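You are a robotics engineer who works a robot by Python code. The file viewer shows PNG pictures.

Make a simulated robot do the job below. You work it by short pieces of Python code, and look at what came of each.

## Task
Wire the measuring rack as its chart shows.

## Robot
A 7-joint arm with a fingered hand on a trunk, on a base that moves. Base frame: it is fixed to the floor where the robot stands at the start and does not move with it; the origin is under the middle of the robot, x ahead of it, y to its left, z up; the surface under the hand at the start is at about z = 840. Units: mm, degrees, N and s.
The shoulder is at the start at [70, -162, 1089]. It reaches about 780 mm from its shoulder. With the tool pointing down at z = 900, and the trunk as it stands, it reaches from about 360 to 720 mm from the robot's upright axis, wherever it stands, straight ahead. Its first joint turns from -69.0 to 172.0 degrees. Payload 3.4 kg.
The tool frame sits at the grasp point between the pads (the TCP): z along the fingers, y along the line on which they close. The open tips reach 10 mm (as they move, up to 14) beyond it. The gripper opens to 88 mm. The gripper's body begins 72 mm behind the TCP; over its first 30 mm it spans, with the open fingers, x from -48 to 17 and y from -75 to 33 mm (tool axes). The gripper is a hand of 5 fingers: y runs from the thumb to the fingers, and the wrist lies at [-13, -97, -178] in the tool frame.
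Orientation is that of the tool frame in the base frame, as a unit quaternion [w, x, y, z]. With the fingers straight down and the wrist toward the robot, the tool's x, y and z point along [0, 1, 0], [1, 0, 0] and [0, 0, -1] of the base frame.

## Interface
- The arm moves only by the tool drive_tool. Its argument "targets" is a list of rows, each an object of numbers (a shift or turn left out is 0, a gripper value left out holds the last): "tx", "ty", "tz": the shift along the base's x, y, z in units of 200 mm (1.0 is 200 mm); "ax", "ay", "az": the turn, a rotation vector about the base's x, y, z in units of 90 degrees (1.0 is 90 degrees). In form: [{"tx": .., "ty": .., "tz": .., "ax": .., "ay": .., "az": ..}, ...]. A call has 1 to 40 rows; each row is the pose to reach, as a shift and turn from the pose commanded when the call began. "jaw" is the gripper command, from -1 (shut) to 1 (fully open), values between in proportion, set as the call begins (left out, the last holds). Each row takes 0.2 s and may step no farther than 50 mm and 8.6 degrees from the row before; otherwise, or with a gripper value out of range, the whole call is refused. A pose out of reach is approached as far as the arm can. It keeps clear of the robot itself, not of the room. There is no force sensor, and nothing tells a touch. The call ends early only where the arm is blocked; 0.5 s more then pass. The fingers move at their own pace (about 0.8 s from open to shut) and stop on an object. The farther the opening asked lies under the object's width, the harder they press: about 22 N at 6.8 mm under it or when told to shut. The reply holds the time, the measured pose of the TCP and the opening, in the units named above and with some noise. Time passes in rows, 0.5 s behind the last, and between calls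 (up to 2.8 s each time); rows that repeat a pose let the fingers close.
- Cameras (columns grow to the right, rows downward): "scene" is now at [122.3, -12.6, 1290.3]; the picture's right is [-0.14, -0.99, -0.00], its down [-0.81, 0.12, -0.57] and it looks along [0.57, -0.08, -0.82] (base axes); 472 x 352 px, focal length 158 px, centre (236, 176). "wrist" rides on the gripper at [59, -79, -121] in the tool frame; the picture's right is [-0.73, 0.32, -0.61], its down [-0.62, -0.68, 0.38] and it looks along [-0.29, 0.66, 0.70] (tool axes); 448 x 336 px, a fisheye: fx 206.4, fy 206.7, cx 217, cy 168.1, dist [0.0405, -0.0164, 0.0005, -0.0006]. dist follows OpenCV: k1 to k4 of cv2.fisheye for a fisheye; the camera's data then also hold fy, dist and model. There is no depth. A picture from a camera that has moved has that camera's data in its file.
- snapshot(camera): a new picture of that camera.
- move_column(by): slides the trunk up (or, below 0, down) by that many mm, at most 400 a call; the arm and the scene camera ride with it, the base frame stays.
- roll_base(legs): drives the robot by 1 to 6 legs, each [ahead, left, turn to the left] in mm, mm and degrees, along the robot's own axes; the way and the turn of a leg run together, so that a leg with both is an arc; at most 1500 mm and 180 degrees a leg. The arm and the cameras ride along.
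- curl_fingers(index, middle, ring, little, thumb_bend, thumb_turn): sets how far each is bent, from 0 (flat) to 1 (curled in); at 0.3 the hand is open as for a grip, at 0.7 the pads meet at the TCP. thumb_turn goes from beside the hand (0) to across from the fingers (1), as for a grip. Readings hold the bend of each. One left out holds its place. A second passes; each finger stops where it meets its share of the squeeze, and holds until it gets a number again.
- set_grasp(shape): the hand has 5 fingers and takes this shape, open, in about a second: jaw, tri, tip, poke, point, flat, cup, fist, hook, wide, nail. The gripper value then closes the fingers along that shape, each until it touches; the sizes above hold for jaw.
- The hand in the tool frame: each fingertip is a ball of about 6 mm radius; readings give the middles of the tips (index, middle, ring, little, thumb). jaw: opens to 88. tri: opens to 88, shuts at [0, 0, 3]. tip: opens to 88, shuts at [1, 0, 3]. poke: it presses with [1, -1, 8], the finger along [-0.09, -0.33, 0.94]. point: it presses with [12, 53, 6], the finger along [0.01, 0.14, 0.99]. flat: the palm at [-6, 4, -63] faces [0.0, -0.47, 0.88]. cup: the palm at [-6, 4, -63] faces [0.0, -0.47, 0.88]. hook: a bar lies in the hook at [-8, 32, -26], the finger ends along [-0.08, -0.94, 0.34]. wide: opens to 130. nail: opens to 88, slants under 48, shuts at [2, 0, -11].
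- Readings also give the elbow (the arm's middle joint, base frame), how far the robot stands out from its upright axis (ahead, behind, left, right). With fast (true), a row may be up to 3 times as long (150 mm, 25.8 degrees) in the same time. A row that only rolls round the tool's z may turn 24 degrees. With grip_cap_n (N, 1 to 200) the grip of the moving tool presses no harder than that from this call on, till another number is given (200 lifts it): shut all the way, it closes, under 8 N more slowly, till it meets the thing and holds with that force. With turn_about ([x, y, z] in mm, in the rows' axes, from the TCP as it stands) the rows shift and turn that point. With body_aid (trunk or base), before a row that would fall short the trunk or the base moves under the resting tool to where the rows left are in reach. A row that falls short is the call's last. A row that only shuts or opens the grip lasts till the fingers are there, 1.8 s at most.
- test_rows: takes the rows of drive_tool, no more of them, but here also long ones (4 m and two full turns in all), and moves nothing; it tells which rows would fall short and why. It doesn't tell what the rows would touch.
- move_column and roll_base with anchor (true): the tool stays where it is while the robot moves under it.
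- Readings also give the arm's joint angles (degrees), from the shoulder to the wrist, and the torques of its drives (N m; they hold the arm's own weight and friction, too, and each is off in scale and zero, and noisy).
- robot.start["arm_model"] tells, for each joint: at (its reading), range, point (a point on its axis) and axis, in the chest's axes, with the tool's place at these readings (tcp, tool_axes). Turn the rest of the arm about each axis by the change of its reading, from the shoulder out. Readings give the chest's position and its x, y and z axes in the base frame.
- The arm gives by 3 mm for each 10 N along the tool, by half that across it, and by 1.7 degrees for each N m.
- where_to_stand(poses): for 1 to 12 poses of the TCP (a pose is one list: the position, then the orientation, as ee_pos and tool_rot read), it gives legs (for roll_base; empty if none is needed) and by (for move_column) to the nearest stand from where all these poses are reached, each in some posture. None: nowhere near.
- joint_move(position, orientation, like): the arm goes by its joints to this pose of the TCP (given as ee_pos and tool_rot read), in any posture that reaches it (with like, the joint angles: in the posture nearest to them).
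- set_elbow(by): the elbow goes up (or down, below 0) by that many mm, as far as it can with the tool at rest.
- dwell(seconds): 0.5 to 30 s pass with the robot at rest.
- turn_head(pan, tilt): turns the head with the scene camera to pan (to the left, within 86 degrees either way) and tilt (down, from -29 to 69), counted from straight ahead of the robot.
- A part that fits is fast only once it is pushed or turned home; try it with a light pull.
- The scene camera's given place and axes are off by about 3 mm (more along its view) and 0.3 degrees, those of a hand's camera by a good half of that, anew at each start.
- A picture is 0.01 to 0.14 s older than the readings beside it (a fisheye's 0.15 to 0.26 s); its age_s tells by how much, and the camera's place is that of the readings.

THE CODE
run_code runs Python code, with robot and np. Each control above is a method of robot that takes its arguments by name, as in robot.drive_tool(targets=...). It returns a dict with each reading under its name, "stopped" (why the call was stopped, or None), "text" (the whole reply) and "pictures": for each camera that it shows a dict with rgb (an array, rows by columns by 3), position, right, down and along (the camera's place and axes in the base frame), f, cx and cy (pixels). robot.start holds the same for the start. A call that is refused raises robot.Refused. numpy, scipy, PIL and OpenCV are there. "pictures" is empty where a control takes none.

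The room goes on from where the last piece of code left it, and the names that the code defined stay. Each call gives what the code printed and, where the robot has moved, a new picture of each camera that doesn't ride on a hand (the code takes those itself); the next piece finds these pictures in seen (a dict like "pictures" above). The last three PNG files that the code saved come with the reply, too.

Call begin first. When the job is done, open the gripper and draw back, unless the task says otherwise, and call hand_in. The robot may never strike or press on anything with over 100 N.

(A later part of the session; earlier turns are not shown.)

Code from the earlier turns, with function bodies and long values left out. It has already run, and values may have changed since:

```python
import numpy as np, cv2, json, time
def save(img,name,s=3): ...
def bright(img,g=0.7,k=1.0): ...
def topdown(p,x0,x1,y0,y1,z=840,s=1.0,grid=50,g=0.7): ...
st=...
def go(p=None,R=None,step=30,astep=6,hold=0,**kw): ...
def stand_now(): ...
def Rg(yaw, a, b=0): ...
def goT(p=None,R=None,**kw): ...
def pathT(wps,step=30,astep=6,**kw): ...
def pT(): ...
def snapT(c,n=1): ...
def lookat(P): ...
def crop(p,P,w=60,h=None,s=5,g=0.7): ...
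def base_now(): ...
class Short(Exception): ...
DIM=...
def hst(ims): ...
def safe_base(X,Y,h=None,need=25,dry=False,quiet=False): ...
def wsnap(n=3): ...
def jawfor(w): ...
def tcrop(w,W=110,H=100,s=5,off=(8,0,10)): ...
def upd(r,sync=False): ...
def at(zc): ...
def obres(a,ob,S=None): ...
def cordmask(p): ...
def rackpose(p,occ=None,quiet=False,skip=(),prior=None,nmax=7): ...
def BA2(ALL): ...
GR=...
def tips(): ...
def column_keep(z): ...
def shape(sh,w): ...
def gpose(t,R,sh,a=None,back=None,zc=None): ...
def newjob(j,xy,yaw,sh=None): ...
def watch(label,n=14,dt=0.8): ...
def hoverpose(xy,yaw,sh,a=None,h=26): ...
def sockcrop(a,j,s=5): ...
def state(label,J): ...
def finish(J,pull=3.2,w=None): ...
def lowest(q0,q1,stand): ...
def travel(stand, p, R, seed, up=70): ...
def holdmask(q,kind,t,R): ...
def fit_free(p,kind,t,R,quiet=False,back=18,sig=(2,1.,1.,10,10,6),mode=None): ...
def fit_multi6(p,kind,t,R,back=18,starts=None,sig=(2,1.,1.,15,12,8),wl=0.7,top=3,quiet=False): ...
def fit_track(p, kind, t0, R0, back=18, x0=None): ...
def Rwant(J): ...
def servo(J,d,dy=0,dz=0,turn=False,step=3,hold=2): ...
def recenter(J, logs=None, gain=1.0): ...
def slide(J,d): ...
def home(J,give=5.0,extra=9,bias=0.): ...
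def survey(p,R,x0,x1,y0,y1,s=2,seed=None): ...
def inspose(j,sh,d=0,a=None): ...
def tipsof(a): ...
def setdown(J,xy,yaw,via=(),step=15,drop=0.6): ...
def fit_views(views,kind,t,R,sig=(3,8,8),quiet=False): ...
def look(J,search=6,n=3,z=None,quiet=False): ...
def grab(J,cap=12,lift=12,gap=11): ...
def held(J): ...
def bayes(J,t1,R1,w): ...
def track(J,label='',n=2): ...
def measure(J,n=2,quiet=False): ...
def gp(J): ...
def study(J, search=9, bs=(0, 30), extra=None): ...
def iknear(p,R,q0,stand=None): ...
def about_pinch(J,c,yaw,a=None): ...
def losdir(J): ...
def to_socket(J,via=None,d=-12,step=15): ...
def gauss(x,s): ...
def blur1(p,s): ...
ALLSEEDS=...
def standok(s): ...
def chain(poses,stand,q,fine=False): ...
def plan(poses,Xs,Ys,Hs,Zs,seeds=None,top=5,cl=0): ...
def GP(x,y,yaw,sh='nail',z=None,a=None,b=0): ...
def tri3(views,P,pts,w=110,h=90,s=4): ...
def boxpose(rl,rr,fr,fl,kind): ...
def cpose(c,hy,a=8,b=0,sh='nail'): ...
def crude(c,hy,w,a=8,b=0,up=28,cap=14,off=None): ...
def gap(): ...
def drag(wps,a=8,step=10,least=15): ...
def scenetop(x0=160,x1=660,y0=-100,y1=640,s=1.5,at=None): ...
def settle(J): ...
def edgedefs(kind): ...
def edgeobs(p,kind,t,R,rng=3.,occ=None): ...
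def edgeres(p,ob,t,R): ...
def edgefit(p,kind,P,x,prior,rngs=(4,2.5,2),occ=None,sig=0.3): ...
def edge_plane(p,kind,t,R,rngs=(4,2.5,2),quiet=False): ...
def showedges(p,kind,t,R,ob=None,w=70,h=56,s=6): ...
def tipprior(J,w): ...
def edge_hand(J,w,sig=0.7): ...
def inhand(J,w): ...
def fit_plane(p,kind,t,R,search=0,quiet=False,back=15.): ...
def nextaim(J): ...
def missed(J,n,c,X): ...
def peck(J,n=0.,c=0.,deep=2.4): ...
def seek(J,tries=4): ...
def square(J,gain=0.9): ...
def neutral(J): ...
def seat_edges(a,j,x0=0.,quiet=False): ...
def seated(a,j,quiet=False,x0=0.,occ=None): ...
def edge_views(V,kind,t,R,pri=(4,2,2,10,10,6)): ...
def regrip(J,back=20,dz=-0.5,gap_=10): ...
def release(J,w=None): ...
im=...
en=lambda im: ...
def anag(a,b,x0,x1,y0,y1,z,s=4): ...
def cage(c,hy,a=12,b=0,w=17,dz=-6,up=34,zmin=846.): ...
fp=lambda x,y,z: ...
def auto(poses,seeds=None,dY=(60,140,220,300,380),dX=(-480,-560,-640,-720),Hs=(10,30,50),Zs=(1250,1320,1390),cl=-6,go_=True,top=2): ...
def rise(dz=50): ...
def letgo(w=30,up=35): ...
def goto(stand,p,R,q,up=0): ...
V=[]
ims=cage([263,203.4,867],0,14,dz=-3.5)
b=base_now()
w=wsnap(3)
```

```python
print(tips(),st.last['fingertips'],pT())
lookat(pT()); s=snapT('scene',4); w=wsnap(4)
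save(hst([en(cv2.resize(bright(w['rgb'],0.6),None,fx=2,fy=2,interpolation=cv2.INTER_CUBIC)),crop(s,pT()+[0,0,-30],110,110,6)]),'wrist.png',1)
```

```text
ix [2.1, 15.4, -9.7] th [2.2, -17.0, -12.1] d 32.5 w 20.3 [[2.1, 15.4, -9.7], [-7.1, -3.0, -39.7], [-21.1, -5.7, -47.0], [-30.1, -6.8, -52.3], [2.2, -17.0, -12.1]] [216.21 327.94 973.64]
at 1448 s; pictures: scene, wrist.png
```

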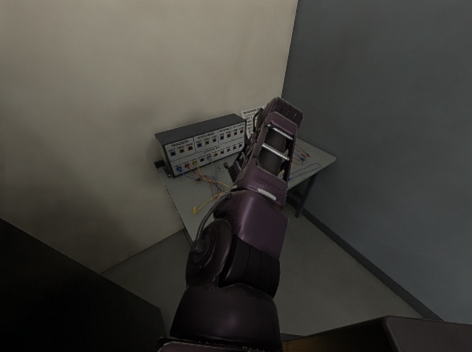

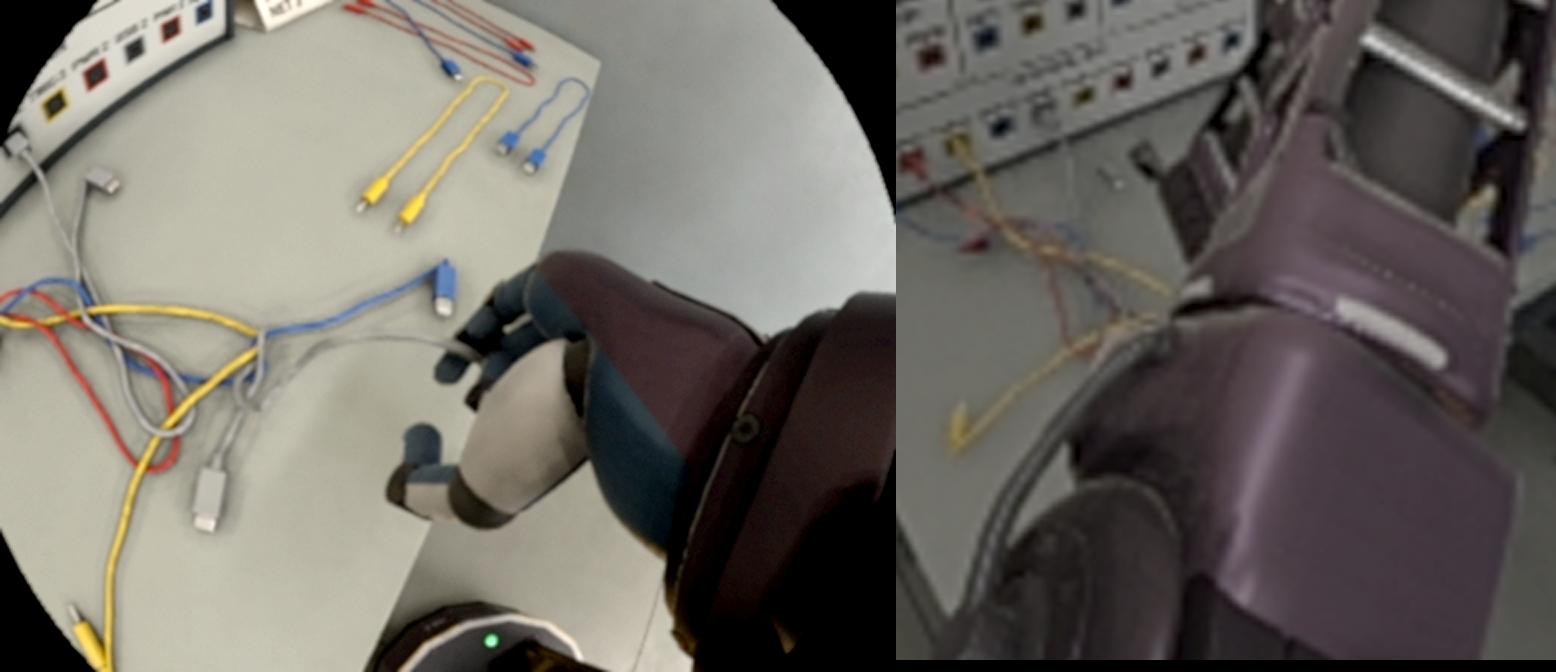

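```python
pathT([GP(260,440,0,z=950,a=10),GP(265,480,0,z=893,a=5)],step=15,quiet=True,free=False)
upd(robot.set_grasp(shape='jaw')); go(hold=3,jaw=1,quiet=True,free=False)
goT(pT()+[0,0,-18],step=8,quiet=True,free=False); goT(pT()+[0,25,0],step=10,quiet=True,free=False); rise(90)
try: goT(*GP(215,370,0,z=990,a=18,b=12),step=25,hold=2,quiet=True)
except Short as e: print(e)
w=wsnap(3); save(en(topdown(w,160,480,100,600,z=848,s=2.4,grid=50)),'top.png',1); save(bright(w['rgb']),'wrist.png',2)
```

```text
at 1464 s; pictures: scene, top.png, wrist.png
```

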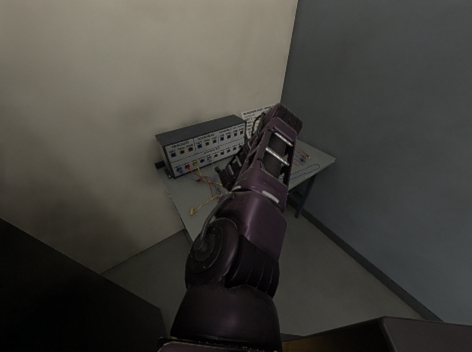

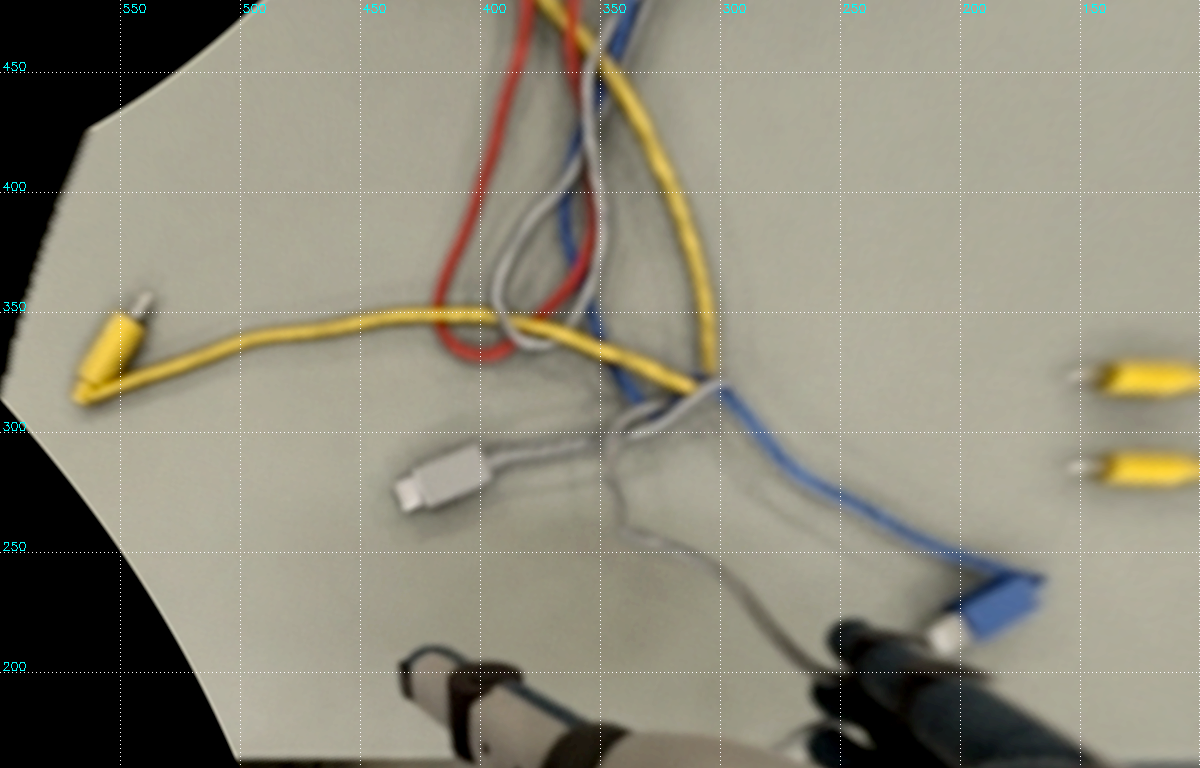

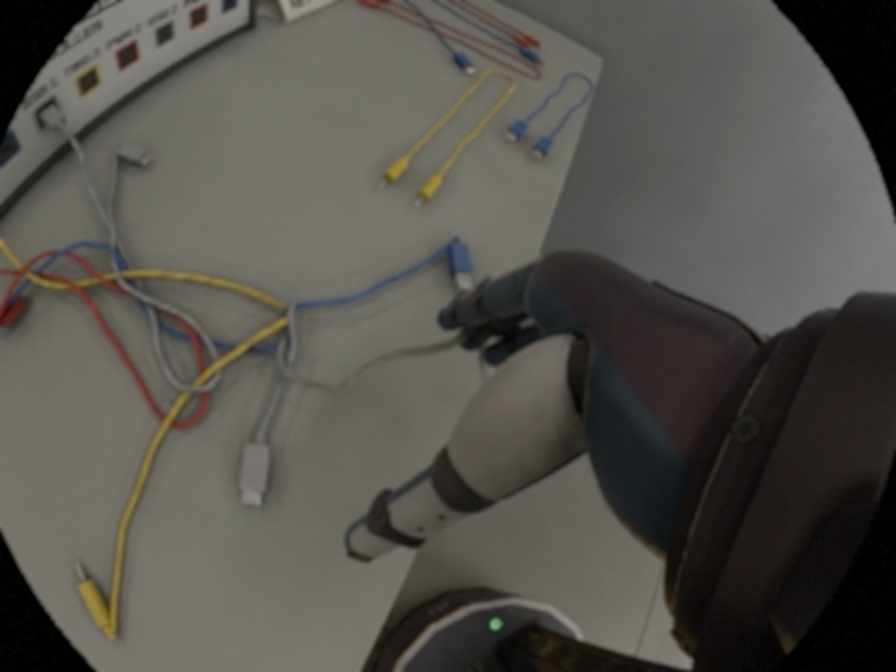

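```python
pathT([GP(255,450,0,z=950,a=10),GP(262,490,0,z=890,a=5,b=15)],step=15,quiet=True,free=False)
upd(robot.set_grasp(shape='cup')); print(st.last['fingertips']); go(hold=3,quiet=True,free=False); i0=bright(wsnap(2)['rgb'])
goT(pT()+[0,30,0],step=10,quiet=True,free=False); rise(90)
try: goT(*GP(215,400,0,z=990,a=18,b=12),step=25,hold=2,quiet=True)
except Short as e: print(e)
w=wsnap(3); save(hst([cv2.resize(i0,None,fx=1.7,fy=1.7),cv2.resize(bright(w['rgb']),None,fx=1.7,fy=1.7)]),'wrist.png',1)
```

```text
[[15.1, 80.1, -18.9], [-8.3, 91.7, -17.6], [-30.6, 81.3, -19.0], [-50.7, 62.0, -30.2], [47.6, 31.0, -26.6]]
at 1479 s; pictures: scene, wrist.png
```

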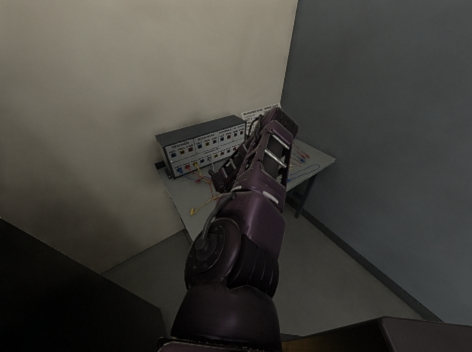

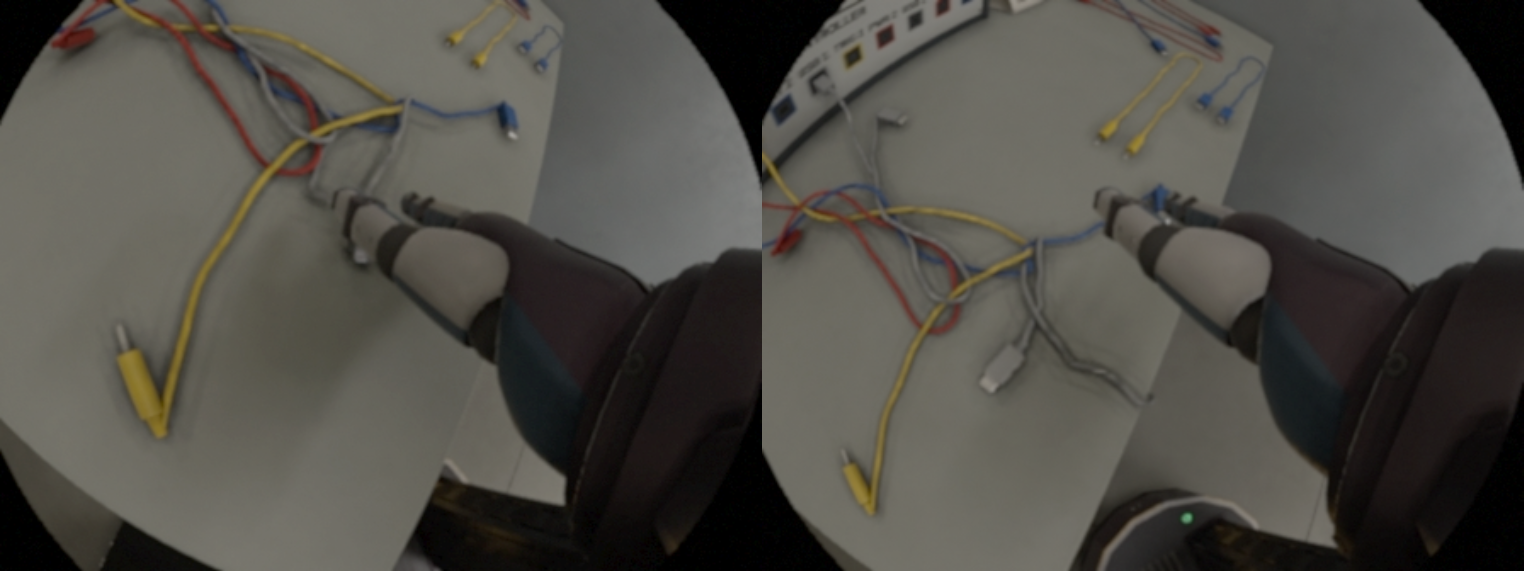

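```python
shape('nail',17); V=[]
for pr in (GP(240,315,0,z=915,a=18,b=25),GP(240,335,0,z=910,a=22,b=-5)):
    try: goT(*pr,step=20,hold=3,quiet=True)
    except Short as e: print(e)
    V.append(rackpose(wsnap(3),quiet=True))
print([v['position'].round() for v in V])
save(hst([en(topdown(v,240,360,280,420,z=850,s=5.5,grid=10)) for v in V]),'top.png',1)
```

```text
[array([ 261.,  332., 1057.]), array([ 251.,  421., 1026.])]
at 1490 s; pictures: scene, top.png
```

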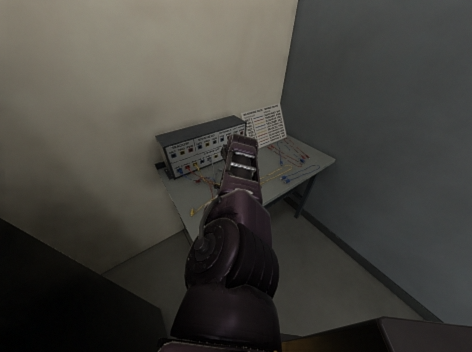

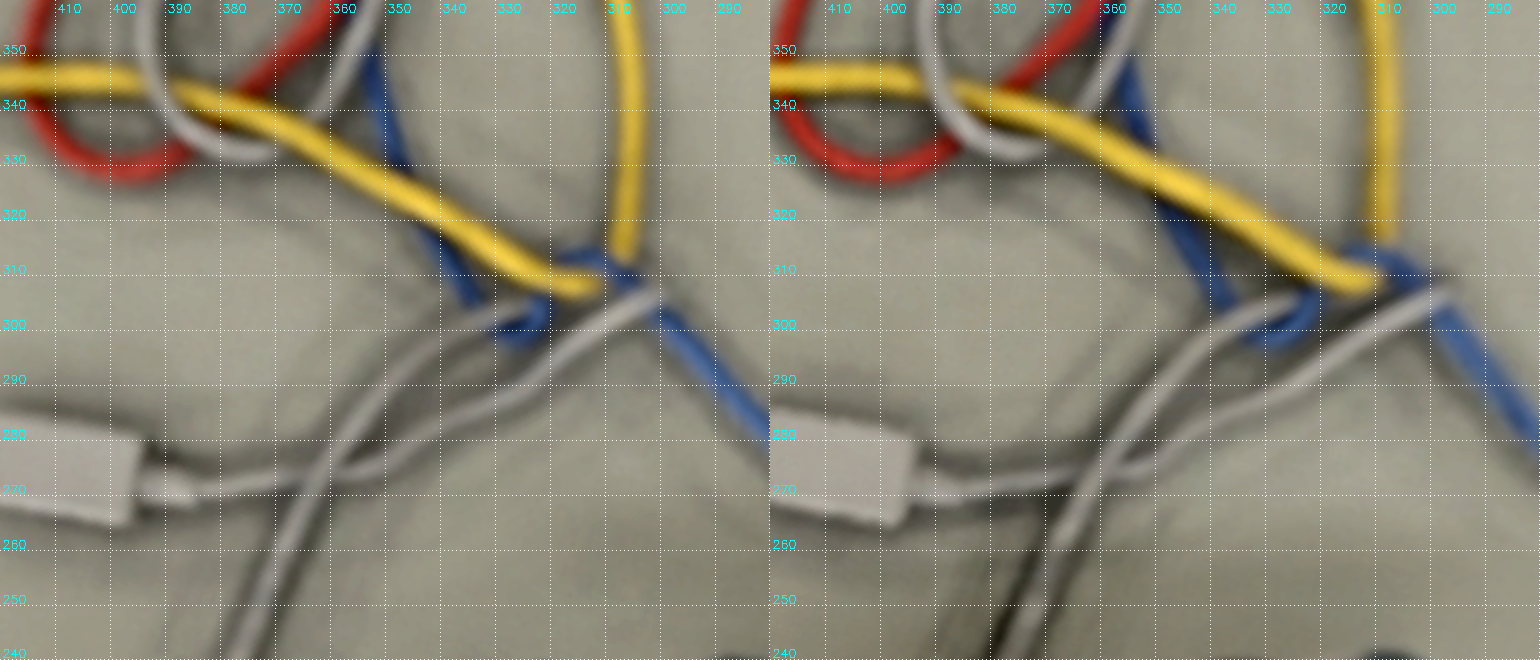

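```python
upd(robot.set_grasp(shape='poke')); F=np.array([0.9,2.5,4.6]); R=Rg(-10,10); o=np.zeros(3); fp=lambda x,y,z:np.array([x,y,z])-R@F-o
goT(fp(291,336,885),R,hold=2,quiet=True); o=rackpose(wsnap(2),quiet=True)['off']; print(o)
goT(fp(291.5,336,846.6),step=6,hold=1,quiet=True,free=False); ims=[tcrop(wsnap(1),s=4)]
for x,y in ((270,322),(235,295),(205,262)):
    goT(fp(x,y,846.6),step=7,hold=1,quiet=True,free=False)
goT(pT()+[3,3,45],step=10,hold=1,quiet=True,free=False)
w=wsnap(3); save(hst(ims+[cv2.resize(bright(w['rgb']),None,fx=2,fy=2)]),'fit.png',1)
```

```text
[ 1.35 -2.15 -0.72]
at 1504 s; pictures: scene, fit.png
```

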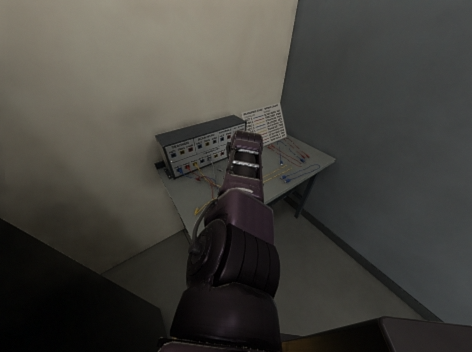

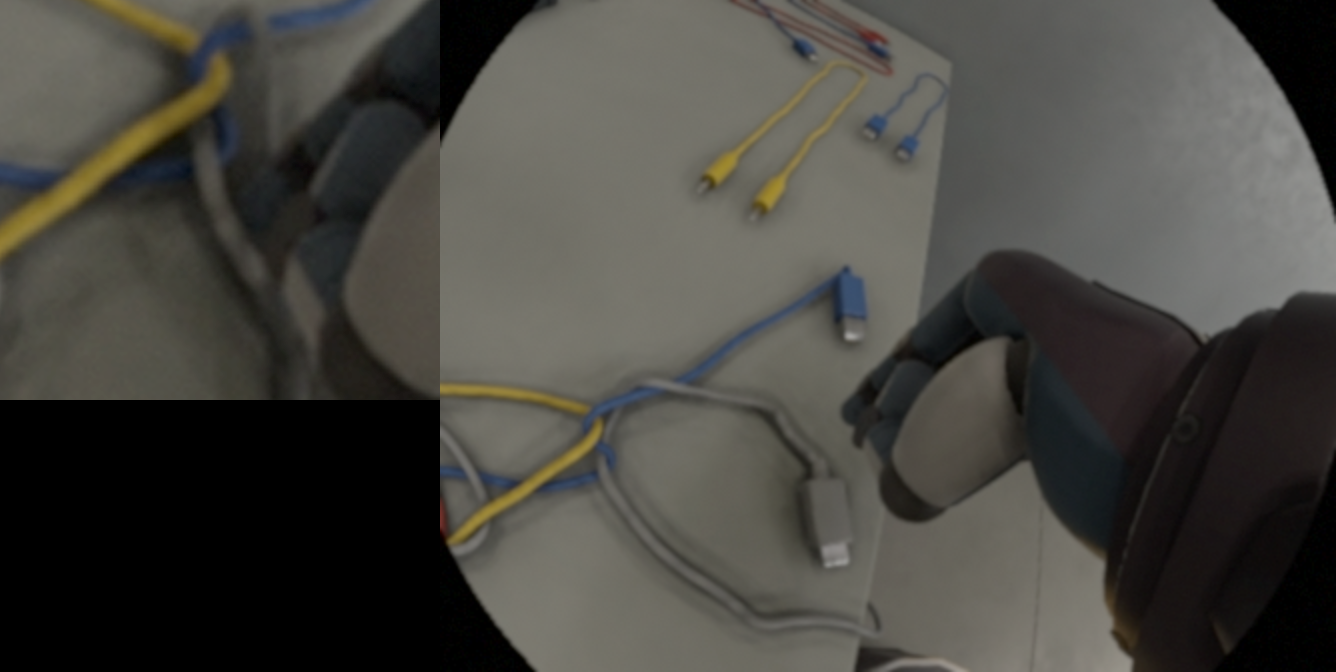

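```python
import time
import ast
def srcs():
    D={}
    fs=['lib.py']+['lib%d.py'%i for i in range(2,200)]
    import os
    for f in fs:
        if not os.path.exists(f): continue
        s=open(f).read()
        try: t=ast.parse(s)
        except Exception as e: print(f,e); continue
        for n in t.body:
            if isinstance(n,(ast.FunctionDef,ast.ClassDef)):
                D[n.name]=(f,ast.get_source_segment(s,n))
    return D
SRC=srcs()
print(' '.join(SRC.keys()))
def show(*ns):
    for n in ns: print('#',SRC[n][0]); print(SRC[n][1])
show('crude','cage','drag','letgo','gap')
```

```text
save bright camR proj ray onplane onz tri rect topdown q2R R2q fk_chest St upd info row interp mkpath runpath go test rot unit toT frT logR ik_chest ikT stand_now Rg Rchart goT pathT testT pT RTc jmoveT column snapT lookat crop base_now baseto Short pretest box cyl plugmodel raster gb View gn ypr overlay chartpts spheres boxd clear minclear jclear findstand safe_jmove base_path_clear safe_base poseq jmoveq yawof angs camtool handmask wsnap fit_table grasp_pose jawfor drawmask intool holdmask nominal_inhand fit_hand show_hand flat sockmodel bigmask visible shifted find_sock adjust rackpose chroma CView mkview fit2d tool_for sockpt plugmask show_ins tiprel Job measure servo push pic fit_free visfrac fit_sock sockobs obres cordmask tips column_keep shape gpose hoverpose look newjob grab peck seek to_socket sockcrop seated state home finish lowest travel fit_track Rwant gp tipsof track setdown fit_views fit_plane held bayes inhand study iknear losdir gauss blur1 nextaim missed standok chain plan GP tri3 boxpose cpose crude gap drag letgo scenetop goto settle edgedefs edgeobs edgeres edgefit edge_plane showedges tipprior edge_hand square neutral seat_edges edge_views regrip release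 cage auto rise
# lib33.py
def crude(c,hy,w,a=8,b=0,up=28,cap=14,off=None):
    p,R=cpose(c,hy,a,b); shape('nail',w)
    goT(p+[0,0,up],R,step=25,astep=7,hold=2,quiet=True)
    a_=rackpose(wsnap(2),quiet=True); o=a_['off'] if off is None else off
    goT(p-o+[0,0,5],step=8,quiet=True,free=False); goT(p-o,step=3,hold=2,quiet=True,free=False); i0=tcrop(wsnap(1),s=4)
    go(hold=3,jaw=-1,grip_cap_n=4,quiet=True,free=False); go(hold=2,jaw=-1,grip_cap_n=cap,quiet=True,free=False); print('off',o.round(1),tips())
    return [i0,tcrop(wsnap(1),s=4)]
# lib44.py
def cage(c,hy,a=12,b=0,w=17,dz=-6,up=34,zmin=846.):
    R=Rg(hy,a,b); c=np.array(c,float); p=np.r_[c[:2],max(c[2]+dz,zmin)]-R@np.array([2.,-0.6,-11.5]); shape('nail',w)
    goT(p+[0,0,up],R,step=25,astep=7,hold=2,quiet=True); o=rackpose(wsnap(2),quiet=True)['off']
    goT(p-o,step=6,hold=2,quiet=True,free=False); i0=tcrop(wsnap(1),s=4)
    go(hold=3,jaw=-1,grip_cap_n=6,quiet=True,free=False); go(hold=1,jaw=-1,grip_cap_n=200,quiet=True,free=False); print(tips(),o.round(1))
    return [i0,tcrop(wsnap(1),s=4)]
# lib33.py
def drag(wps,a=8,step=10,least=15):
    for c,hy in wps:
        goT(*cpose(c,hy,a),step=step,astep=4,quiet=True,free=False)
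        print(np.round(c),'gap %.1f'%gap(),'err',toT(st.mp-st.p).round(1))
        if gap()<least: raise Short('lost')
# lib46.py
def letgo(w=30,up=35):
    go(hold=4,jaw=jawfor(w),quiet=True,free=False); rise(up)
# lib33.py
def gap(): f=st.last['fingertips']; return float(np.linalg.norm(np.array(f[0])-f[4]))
at 1504 s; pictures: none, as the robot has not moved
```

```python
show('auto','goto','plan','cpose','GP','Rg')
```

```text
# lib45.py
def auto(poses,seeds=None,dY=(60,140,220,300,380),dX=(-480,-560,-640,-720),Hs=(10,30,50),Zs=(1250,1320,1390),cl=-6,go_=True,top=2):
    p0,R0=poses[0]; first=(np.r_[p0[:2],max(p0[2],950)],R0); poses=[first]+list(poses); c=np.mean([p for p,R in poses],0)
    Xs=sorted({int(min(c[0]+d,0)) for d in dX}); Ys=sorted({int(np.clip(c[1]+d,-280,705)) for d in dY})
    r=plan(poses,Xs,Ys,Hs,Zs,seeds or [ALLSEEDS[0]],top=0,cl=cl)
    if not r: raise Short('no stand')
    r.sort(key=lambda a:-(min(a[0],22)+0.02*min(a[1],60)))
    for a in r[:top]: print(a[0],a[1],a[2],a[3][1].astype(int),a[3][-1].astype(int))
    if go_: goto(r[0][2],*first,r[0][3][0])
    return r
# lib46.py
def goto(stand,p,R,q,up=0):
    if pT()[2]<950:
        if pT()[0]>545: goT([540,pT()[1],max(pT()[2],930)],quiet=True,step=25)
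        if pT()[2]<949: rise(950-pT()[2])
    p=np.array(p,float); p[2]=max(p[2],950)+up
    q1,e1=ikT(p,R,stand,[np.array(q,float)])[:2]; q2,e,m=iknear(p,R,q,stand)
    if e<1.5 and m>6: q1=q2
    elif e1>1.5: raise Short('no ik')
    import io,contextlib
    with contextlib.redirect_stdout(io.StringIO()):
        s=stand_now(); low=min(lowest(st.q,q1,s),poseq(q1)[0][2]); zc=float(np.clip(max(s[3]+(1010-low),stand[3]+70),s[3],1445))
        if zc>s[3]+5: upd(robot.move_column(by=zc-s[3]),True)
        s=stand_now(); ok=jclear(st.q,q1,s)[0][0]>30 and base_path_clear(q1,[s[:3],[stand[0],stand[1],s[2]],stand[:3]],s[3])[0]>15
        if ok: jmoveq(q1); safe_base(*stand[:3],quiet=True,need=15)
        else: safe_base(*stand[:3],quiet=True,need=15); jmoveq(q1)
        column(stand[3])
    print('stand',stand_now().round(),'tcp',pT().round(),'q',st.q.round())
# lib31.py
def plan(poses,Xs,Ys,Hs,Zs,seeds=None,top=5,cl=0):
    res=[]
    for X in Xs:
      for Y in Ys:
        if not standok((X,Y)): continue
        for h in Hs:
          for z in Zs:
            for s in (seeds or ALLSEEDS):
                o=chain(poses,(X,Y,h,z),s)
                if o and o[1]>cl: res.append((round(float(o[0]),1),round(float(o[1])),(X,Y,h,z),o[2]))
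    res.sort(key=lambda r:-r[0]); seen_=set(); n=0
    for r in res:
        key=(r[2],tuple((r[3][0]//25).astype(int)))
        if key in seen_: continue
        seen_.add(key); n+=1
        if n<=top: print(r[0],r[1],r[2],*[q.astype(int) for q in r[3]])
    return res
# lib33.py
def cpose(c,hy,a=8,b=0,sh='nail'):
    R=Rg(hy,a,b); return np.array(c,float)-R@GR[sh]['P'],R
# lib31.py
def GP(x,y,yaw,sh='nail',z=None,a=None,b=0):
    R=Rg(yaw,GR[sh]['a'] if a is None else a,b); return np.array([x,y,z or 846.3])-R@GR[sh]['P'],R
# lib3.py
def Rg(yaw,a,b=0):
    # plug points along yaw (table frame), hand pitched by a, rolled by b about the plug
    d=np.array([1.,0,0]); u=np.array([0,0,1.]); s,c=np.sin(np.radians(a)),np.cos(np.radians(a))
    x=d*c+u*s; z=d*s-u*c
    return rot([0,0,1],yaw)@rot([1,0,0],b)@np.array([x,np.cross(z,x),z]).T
at 1504 s; pictures: none, as the robot has not moved
```

```python
show('newjob','study','settle','grab')
```

```text
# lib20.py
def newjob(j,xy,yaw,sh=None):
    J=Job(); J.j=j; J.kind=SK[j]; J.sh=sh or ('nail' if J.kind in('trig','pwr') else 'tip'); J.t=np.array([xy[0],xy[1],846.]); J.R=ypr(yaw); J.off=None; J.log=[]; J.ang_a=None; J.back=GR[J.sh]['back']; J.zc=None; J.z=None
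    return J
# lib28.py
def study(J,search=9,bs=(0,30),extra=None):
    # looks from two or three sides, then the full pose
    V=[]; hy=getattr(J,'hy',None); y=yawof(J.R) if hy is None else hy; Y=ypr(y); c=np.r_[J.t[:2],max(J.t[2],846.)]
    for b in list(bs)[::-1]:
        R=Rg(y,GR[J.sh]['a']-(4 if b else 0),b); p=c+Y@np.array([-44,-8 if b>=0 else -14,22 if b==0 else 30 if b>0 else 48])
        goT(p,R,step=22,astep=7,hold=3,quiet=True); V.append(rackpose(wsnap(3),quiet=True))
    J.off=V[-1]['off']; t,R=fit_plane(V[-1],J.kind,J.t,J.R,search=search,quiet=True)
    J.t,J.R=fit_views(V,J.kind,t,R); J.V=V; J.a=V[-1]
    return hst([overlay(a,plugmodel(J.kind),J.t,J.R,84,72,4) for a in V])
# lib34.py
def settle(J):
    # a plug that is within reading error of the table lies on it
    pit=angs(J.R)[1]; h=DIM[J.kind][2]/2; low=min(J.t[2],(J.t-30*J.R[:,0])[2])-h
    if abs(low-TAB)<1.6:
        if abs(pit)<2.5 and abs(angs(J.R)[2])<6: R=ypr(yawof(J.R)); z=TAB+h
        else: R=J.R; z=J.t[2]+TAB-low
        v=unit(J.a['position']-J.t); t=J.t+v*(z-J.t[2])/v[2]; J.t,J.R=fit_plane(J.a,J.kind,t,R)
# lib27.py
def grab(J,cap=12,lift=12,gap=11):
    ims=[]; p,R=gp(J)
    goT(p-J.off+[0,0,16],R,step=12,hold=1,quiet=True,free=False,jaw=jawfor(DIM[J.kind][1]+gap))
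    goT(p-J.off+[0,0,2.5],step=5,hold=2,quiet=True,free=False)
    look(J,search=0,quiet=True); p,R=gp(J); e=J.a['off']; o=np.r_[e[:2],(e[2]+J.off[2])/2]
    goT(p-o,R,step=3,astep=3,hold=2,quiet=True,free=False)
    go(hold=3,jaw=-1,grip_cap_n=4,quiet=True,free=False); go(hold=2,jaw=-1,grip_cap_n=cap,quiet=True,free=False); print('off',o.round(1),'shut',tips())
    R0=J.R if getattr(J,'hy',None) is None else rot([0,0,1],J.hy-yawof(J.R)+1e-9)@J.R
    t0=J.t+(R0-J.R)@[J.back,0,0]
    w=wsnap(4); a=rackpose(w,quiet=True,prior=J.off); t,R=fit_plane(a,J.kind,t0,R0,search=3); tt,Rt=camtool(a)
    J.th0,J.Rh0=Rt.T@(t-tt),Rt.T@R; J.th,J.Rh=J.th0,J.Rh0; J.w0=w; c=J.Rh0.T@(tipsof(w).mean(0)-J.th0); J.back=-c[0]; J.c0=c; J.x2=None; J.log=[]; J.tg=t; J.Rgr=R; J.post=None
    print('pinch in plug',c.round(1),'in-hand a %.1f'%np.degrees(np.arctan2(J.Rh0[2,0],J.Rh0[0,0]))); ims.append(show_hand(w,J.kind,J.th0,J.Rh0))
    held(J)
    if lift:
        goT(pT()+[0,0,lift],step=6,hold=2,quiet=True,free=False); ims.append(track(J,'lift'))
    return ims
at 1504 s; pictures: none, as the robot has not moved
```

```python
show('track','to_socket','servo','measure','inspose')
```

```text
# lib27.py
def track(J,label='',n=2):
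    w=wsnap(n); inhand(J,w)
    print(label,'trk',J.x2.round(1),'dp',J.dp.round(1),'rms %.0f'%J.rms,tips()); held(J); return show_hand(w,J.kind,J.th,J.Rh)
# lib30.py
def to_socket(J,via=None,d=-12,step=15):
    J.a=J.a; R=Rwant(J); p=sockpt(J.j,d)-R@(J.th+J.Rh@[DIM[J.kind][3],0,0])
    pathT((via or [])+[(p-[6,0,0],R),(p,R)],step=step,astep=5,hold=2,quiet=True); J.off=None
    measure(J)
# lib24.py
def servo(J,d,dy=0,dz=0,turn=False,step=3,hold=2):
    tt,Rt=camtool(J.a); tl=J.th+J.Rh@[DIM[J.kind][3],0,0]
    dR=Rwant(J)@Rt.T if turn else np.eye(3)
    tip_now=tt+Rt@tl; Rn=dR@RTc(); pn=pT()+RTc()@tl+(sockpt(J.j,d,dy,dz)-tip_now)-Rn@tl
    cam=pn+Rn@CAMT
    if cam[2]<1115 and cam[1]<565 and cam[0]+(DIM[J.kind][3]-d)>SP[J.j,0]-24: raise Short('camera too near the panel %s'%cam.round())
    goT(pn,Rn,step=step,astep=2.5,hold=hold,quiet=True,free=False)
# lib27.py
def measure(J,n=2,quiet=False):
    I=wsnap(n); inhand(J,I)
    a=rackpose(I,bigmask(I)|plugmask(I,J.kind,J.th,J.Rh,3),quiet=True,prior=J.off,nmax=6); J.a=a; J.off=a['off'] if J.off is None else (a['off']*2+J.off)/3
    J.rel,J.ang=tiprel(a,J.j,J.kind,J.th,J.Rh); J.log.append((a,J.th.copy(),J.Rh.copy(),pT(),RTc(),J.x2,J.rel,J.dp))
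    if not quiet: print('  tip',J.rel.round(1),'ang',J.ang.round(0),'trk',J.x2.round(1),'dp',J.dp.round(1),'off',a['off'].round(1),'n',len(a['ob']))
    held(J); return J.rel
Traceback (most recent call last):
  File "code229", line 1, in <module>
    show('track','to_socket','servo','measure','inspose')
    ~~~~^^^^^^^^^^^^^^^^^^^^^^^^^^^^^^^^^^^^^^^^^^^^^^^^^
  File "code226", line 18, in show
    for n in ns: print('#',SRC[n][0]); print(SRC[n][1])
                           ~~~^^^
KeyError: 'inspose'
at 1504 s; pictures: none, as the robot has not moved
```

```python
show('seek','neutral','square')
```

```text
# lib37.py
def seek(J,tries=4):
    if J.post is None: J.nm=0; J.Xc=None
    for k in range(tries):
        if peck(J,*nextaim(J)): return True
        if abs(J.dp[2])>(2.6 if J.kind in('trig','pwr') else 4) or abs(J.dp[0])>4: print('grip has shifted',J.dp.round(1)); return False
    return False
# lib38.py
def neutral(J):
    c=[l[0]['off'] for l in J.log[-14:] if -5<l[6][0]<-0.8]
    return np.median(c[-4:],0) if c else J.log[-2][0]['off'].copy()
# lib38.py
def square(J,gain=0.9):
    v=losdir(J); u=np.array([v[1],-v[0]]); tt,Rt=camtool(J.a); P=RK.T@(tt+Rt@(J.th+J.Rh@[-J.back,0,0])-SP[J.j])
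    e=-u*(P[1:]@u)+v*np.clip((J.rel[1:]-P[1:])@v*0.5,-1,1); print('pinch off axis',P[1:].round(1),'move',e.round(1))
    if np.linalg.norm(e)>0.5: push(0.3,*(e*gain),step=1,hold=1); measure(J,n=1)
at 1504 s; pictures: none, as the robot has not moved
```

```python
show('home','finish','release','regrip','setdown')
```

```text
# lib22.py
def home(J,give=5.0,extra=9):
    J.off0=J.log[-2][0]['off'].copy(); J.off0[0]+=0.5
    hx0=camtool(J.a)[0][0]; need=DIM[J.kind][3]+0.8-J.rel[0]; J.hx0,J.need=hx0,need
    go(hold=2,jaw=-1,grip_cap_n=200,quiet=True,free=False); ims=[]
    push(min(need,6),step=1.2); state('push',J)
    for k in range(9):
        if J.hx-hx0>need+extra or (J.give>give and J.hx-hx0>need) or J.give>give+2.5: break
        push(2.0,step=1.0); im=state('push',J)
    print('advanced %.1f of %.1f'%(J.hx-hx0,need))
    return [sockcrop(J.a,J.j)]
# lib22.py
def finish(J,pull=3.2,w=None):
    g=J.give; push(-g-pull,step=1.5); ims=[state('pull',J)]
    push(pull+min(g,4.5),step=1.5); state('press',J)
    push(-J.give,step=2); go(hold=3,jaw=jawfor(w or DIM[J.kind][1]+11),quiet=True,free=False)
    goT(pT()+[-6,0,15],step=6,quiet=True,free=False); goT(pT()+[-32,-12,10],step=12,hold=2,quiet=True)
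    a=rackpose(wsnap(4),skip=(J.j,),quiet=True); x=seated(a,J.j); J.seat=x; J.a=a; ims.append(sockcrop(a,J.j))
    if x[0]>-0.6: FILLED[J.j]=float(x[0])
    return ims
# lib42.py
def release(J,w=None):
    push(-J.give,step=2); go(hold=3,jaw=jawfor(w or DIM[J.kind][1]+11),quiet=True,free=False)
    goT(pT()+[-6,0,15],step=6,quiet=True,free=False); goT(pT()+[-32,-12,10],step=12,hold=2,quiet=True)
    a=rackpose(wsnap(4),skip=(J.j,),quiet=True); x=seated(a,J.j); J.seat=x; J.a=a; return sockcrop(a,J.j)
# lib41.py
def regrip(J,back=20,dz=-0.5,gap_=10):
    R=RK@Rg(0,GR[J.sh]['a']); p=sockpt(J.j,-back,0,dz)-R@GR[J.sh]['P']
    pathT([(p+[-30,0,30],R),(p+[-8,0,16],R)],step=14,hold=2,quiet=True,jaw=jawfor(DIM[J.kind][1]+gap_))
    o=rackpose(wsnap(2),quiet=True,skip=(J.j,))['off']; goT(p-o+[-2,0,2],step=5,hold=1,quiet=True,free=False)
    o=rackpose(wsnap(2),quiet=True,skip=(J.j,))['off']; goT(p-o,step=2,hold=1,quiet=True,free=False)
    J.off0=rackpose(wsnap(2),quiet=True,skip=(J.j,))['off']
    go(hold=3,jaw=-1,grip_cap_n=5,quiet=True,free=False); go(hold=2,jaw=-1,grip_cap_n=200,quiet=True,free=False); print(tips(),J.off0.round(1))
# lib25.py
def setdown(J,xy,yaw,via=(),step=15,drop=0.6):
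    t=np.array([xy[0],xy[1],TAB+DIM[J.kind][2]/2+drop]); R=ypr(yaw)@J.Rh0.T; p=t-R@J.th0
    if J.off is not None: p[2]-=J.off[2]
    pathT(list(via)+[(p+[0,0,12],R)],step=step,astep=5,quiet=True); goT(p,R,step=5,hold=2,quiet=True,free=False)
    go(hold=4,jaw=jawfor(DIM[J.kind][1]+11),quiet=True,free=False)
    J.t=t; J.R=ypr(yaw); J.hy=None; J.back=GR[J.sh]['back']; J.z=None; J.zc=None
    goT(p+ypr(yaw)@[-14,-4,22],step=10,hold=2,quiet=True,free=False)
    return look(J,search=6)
at 1504 s; pictures: none, as the robot has not moved
```

```python
show('snapT','scenetop','lookat','topdown','tcrop','crop','peck','state','push')
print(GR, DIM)
```

```text
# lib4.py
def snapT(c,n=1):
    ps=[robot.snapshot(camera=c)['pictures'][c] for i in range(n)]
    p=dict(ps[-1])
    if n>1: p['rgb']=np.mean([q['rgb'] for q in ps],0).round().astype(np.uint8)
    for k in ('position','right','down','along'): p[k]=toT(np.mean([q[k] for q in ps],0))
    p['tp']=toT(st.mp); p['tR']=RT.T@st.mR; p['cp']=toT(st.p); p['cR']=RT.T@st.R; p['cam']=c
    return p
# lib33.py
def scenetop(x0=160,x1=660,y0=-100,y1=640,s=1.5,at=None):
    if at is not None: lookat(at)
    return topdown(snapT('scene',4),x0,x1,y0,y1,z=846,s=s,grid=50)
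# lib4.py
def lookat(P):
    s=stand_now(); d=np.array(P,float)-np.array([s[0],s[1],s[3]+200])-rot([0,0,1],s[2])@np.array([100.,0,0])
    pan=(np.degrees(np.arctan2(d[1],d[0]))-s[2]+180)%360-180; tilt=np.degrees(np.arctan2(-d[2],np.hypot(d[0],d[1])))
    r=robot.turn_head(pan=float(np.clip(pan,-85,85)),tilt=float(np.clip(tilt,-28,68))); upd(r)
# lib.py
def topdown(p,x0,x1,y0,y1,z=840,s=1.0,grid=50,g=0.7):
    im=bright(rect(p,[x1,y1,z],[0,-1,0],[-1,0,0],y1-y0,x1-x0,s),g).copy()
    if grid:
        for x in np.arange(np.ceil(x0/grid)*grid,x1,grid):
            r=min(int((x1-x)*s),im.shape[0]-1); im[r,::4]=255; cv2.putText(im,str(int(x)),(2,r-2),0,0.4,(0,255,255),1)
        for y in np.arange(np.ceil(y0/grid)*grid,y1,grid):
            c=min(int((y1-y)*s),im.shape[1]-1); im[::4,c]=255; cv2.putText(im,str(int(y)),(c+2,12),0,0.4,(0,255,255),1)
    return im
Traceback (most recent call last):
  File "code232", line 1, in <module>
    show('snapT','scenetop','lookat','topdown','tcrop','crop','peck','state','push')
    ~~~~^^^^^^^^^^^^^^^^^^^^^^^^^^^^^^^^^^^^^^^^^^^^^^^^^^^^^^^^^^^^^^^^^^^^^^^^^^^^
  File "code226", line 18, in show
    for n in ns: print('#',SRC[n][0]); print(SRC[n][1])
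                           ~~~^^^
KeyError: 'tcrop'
at 1504 s; pictures: none, as the robot has not moved
```

```python
show('peck','state','push','Rwant','gp')
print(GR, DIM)
im=scenetop(130,660,-150,640,s=1.4); save('a.png',im)
w=wsnap(2); save('b.png',cv2.resize(bright(w['rgb']),None,fx=2,fy=2))
```

```text
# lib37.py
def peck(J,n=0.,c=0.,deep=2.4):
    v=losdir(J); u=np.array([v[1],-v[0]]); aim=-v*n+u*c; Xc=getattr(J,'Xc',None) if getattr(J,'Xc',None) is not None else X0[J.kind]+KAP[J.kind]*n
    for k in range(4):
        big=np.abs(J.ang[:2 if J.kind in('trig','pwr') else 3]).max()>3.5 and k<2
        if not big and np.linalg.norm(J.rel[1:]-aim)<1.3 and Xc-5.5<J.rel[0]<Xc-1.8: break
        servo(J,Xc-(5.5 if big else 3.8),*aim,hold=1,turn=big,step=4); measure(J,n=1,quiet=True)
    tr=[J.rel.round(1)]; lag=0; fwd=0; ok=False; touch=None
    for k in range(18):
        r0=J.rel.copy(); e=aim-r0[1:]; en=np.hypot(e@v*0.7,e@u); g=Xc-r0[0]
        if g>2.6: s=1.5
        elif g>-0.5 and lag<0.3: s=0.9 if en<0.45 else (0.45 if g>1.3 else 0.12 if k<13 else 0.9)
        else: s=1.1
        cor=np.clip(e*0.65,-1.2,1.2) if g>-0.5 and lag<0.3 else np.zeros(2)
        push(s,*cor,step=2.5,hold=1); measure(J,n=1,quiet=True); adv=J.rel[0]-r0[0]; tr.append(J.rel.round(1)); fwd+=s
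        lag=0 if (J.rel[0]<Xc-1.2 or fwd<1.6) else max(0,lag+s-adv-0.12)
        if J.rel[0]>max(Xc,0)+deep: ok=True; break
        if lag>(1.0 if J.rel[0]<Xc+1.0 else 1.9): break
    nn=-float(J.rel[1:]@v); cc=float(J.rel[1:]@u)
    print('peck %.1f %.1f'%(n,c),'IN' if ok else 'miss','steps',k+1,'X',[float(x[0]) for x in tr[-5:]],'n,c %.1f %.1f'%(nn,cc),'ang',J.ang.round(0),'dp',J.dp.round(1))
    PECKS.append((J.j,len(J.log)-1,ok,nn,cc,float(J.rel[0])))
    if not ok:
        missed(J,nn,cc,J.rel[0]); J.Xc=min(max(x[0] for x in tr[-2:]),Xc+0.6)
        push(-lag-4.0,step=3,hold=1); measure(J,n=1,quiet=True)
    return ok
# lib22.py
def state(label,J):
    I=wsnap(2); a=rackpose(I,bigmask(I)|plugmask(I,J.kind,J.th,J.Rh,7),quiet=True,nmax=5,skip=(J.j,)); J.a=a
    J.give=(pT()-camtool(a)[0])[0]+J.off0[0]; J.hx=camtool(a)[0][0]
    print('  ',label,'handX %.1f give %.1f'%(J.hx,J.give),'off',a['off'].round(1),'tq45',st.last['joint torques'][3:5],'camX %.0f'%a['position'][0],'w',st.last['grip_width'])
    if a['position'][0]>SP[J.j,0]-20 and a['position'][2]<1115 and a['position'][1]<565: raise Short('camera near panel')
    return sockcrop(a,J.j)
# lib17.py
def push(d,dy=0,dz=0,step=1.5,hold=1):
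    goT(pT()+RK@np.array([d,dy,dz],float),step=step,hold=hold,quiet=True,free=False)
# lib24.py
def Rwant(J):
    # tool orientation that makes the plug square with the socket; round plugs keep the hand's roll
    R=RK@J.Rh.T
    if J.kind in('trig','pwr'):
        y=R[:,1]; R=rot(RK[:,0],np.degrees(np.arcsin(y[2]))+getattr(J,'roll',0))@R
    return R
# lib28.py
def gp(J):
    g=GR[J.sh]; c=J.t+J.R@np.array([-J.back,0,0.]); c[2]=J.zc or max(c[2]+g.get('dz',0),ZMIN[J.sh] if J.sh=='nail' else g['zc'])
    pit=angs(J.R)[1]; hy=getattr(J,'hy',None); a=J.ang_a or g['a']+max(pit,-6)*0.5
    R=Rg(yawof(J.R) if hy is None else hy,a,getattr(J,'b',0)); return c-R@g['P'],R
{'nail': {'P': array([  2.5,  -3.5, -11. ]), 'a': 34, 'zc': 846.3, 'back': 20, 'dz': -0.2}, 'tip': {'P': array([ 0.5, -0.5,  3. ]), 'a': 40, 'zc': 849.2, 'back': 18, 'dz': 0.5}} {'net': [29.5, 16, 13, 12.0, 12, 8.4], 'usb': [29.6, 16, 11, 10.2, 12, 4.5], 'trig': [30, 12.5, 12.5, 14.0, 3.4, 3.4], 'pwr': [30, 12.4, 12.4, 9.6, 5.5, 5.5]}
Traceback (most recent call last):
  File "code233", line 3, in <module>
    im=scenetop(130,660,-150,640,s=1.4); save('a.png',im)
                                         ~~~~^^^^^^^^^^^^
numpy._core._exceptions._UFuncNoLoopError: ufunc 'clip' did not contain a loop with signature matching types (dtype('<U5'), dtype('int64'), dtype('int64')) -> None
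at 1504 s; pictures: none, as the robot has not moved
```

```python
show('save')
save(im,'a.png')
w=wsnap(2); save(cv2.resize(bright(w['rgb']),None,fx=2,fy=2),'b.png')
```

```text
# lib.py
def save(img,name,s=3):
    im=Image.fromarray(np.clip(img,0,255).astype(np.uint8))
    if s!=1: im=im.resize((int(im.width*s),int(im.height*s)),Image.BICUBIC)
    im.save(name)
at 1504 s; pictures: none, as the robot has not moved
```

```python
import os
save(im,'a.png',1); save(bright(w['rgb']),'b.png',2)
print(os.getcwd(), im.shape, os.path.getsize('a.png'), os.path.getsize('b.png'))
```

```text
/workdir/runs/start0 (742, 1106, 3) 541070 364910
at 1504 s; pictures: a.png, b.png
```

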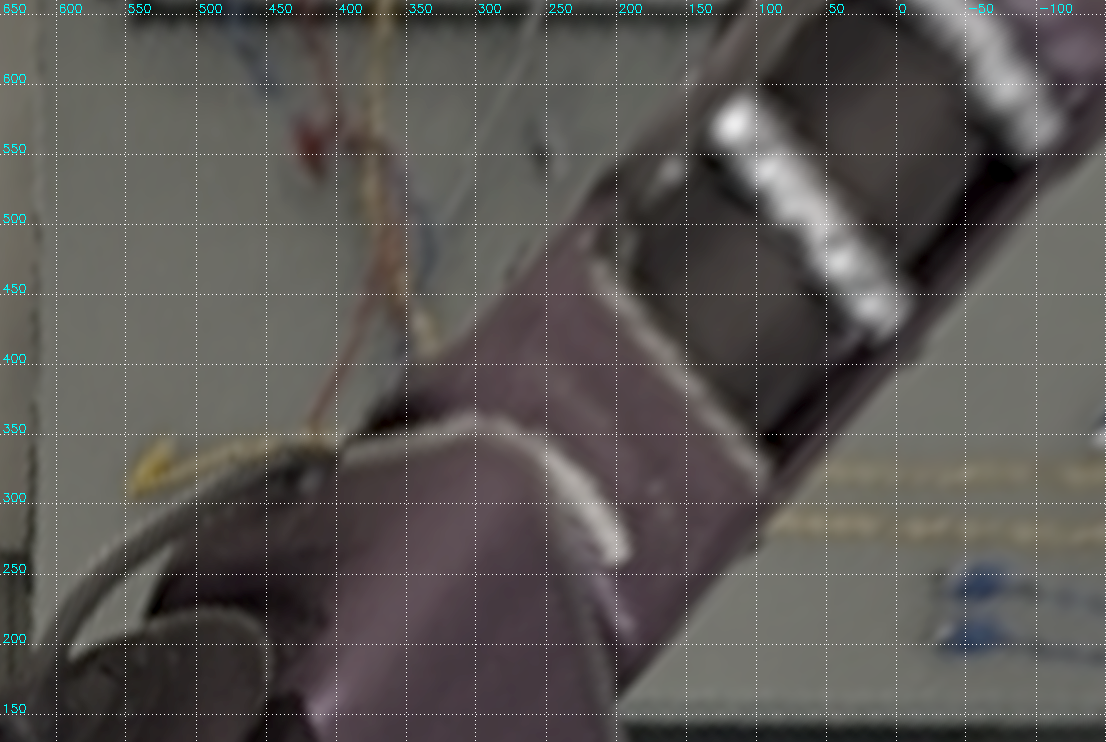

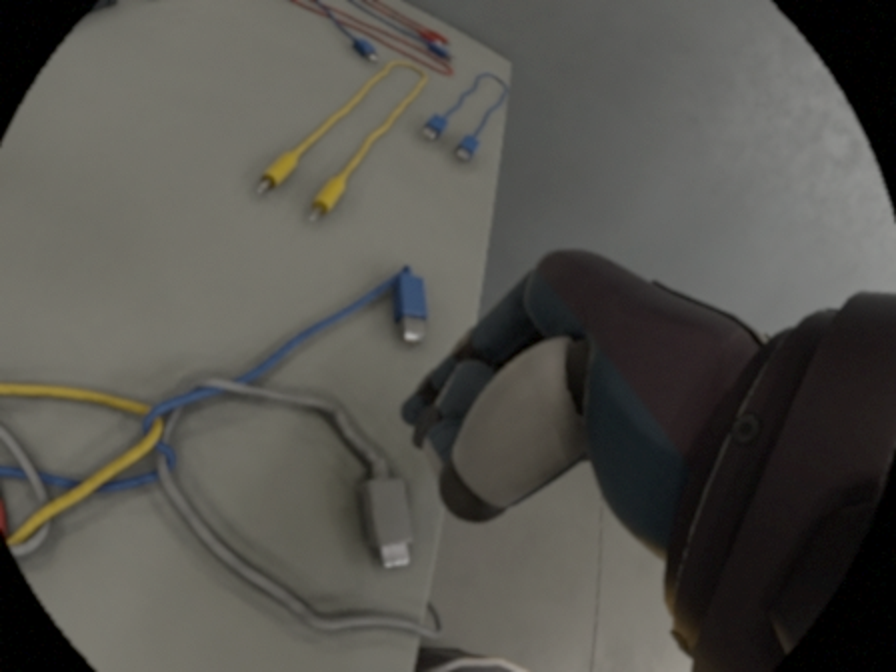

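```python
w=wsnap(4); a=rackpose(w,quiet=True); print(a['off'],len(a['ob']))
save(topdown(w,140,460,80,460,z=845,s=2.6,grid=20),'a.png',1)
print(stand_now(),pT(),st.q.round())
```

```text
[-0.05 -1.48 -1.58] 0
[-314.95  660.49   49.64 1332.1 ] [205.43 269.9  896.69] [  38.   92. -120.   78. -114.   37.  -11.]
at 1504 s; pictures: a.png
```

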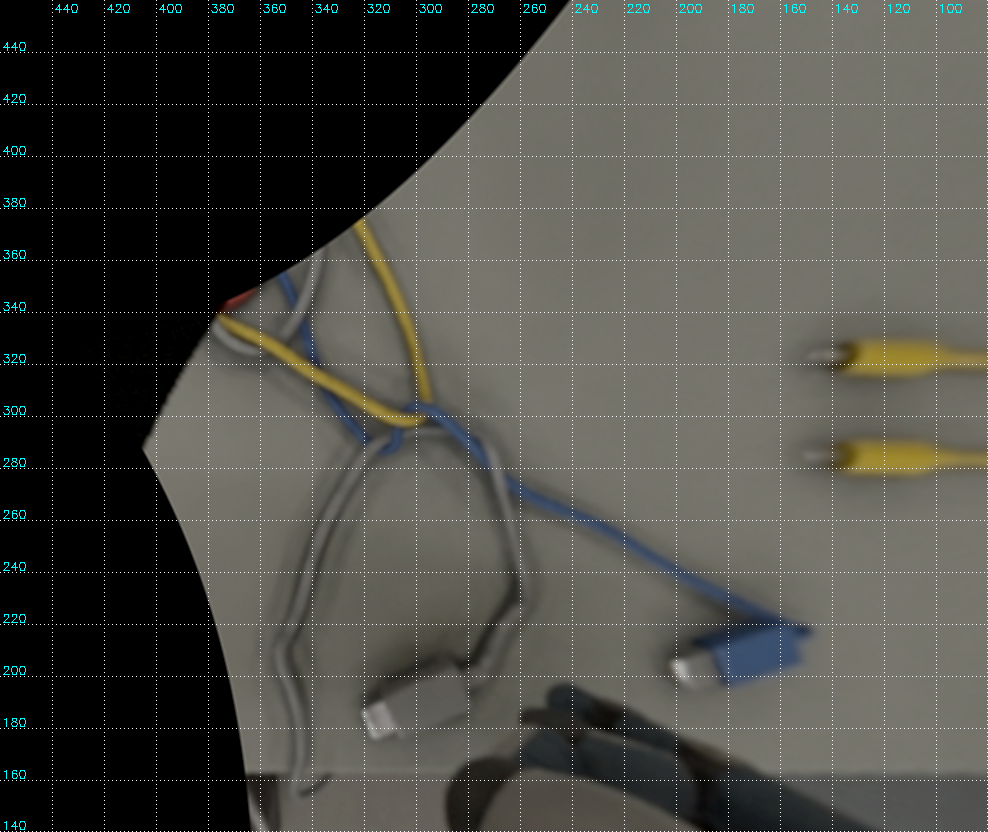

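```python
W=[((193,295,846),-45),((200,262,885),-15),((235,215,900),20),((300,195,895),50),((368,222,852),75)]
r=auto([cpose(c,hy,8) for c,hy in W],seeds=[ALLSEEDS[0],st.q],go_=False,top=6)
print(chain([cpose(c,hy,8) for c,hy in W],stand_now(),st.q))
```

```text
3.7 65 (-312, 544, 50, 1250) [ -1  89 -55  85 -93  72   5] [  35   82 -123   41 -119  -19  -73]
3.4 65 (-312, 544, 50, 1250) [ -3  89 -52  85 -93  72   5] [  35   82 -123   41 -119  -19  -73]
2.8 65 (-312, 304, 50, 1390) [  51   39 -115   42  -75   72   10] [  34   55  -96   36 -152   13  -55]
2.8 65 (-312, 304, 50, 1390) [  51   39 -115   42  -75   72   10] [  34   55  -96   36 -152   13  -55]
1.8 65 (-232, 384, 10, 1320) [  72   14 -132   68  -81   77   24] [  63   40 -110   67 -154   33  -74]
1.8 65 (-232, 384, 10, 1320) [  72   14 -132   68  -81   77   24] [  63   40 -110   67 -154   33  -74]
None
at 1504 s; pictures: none, as the robot has not moved
```

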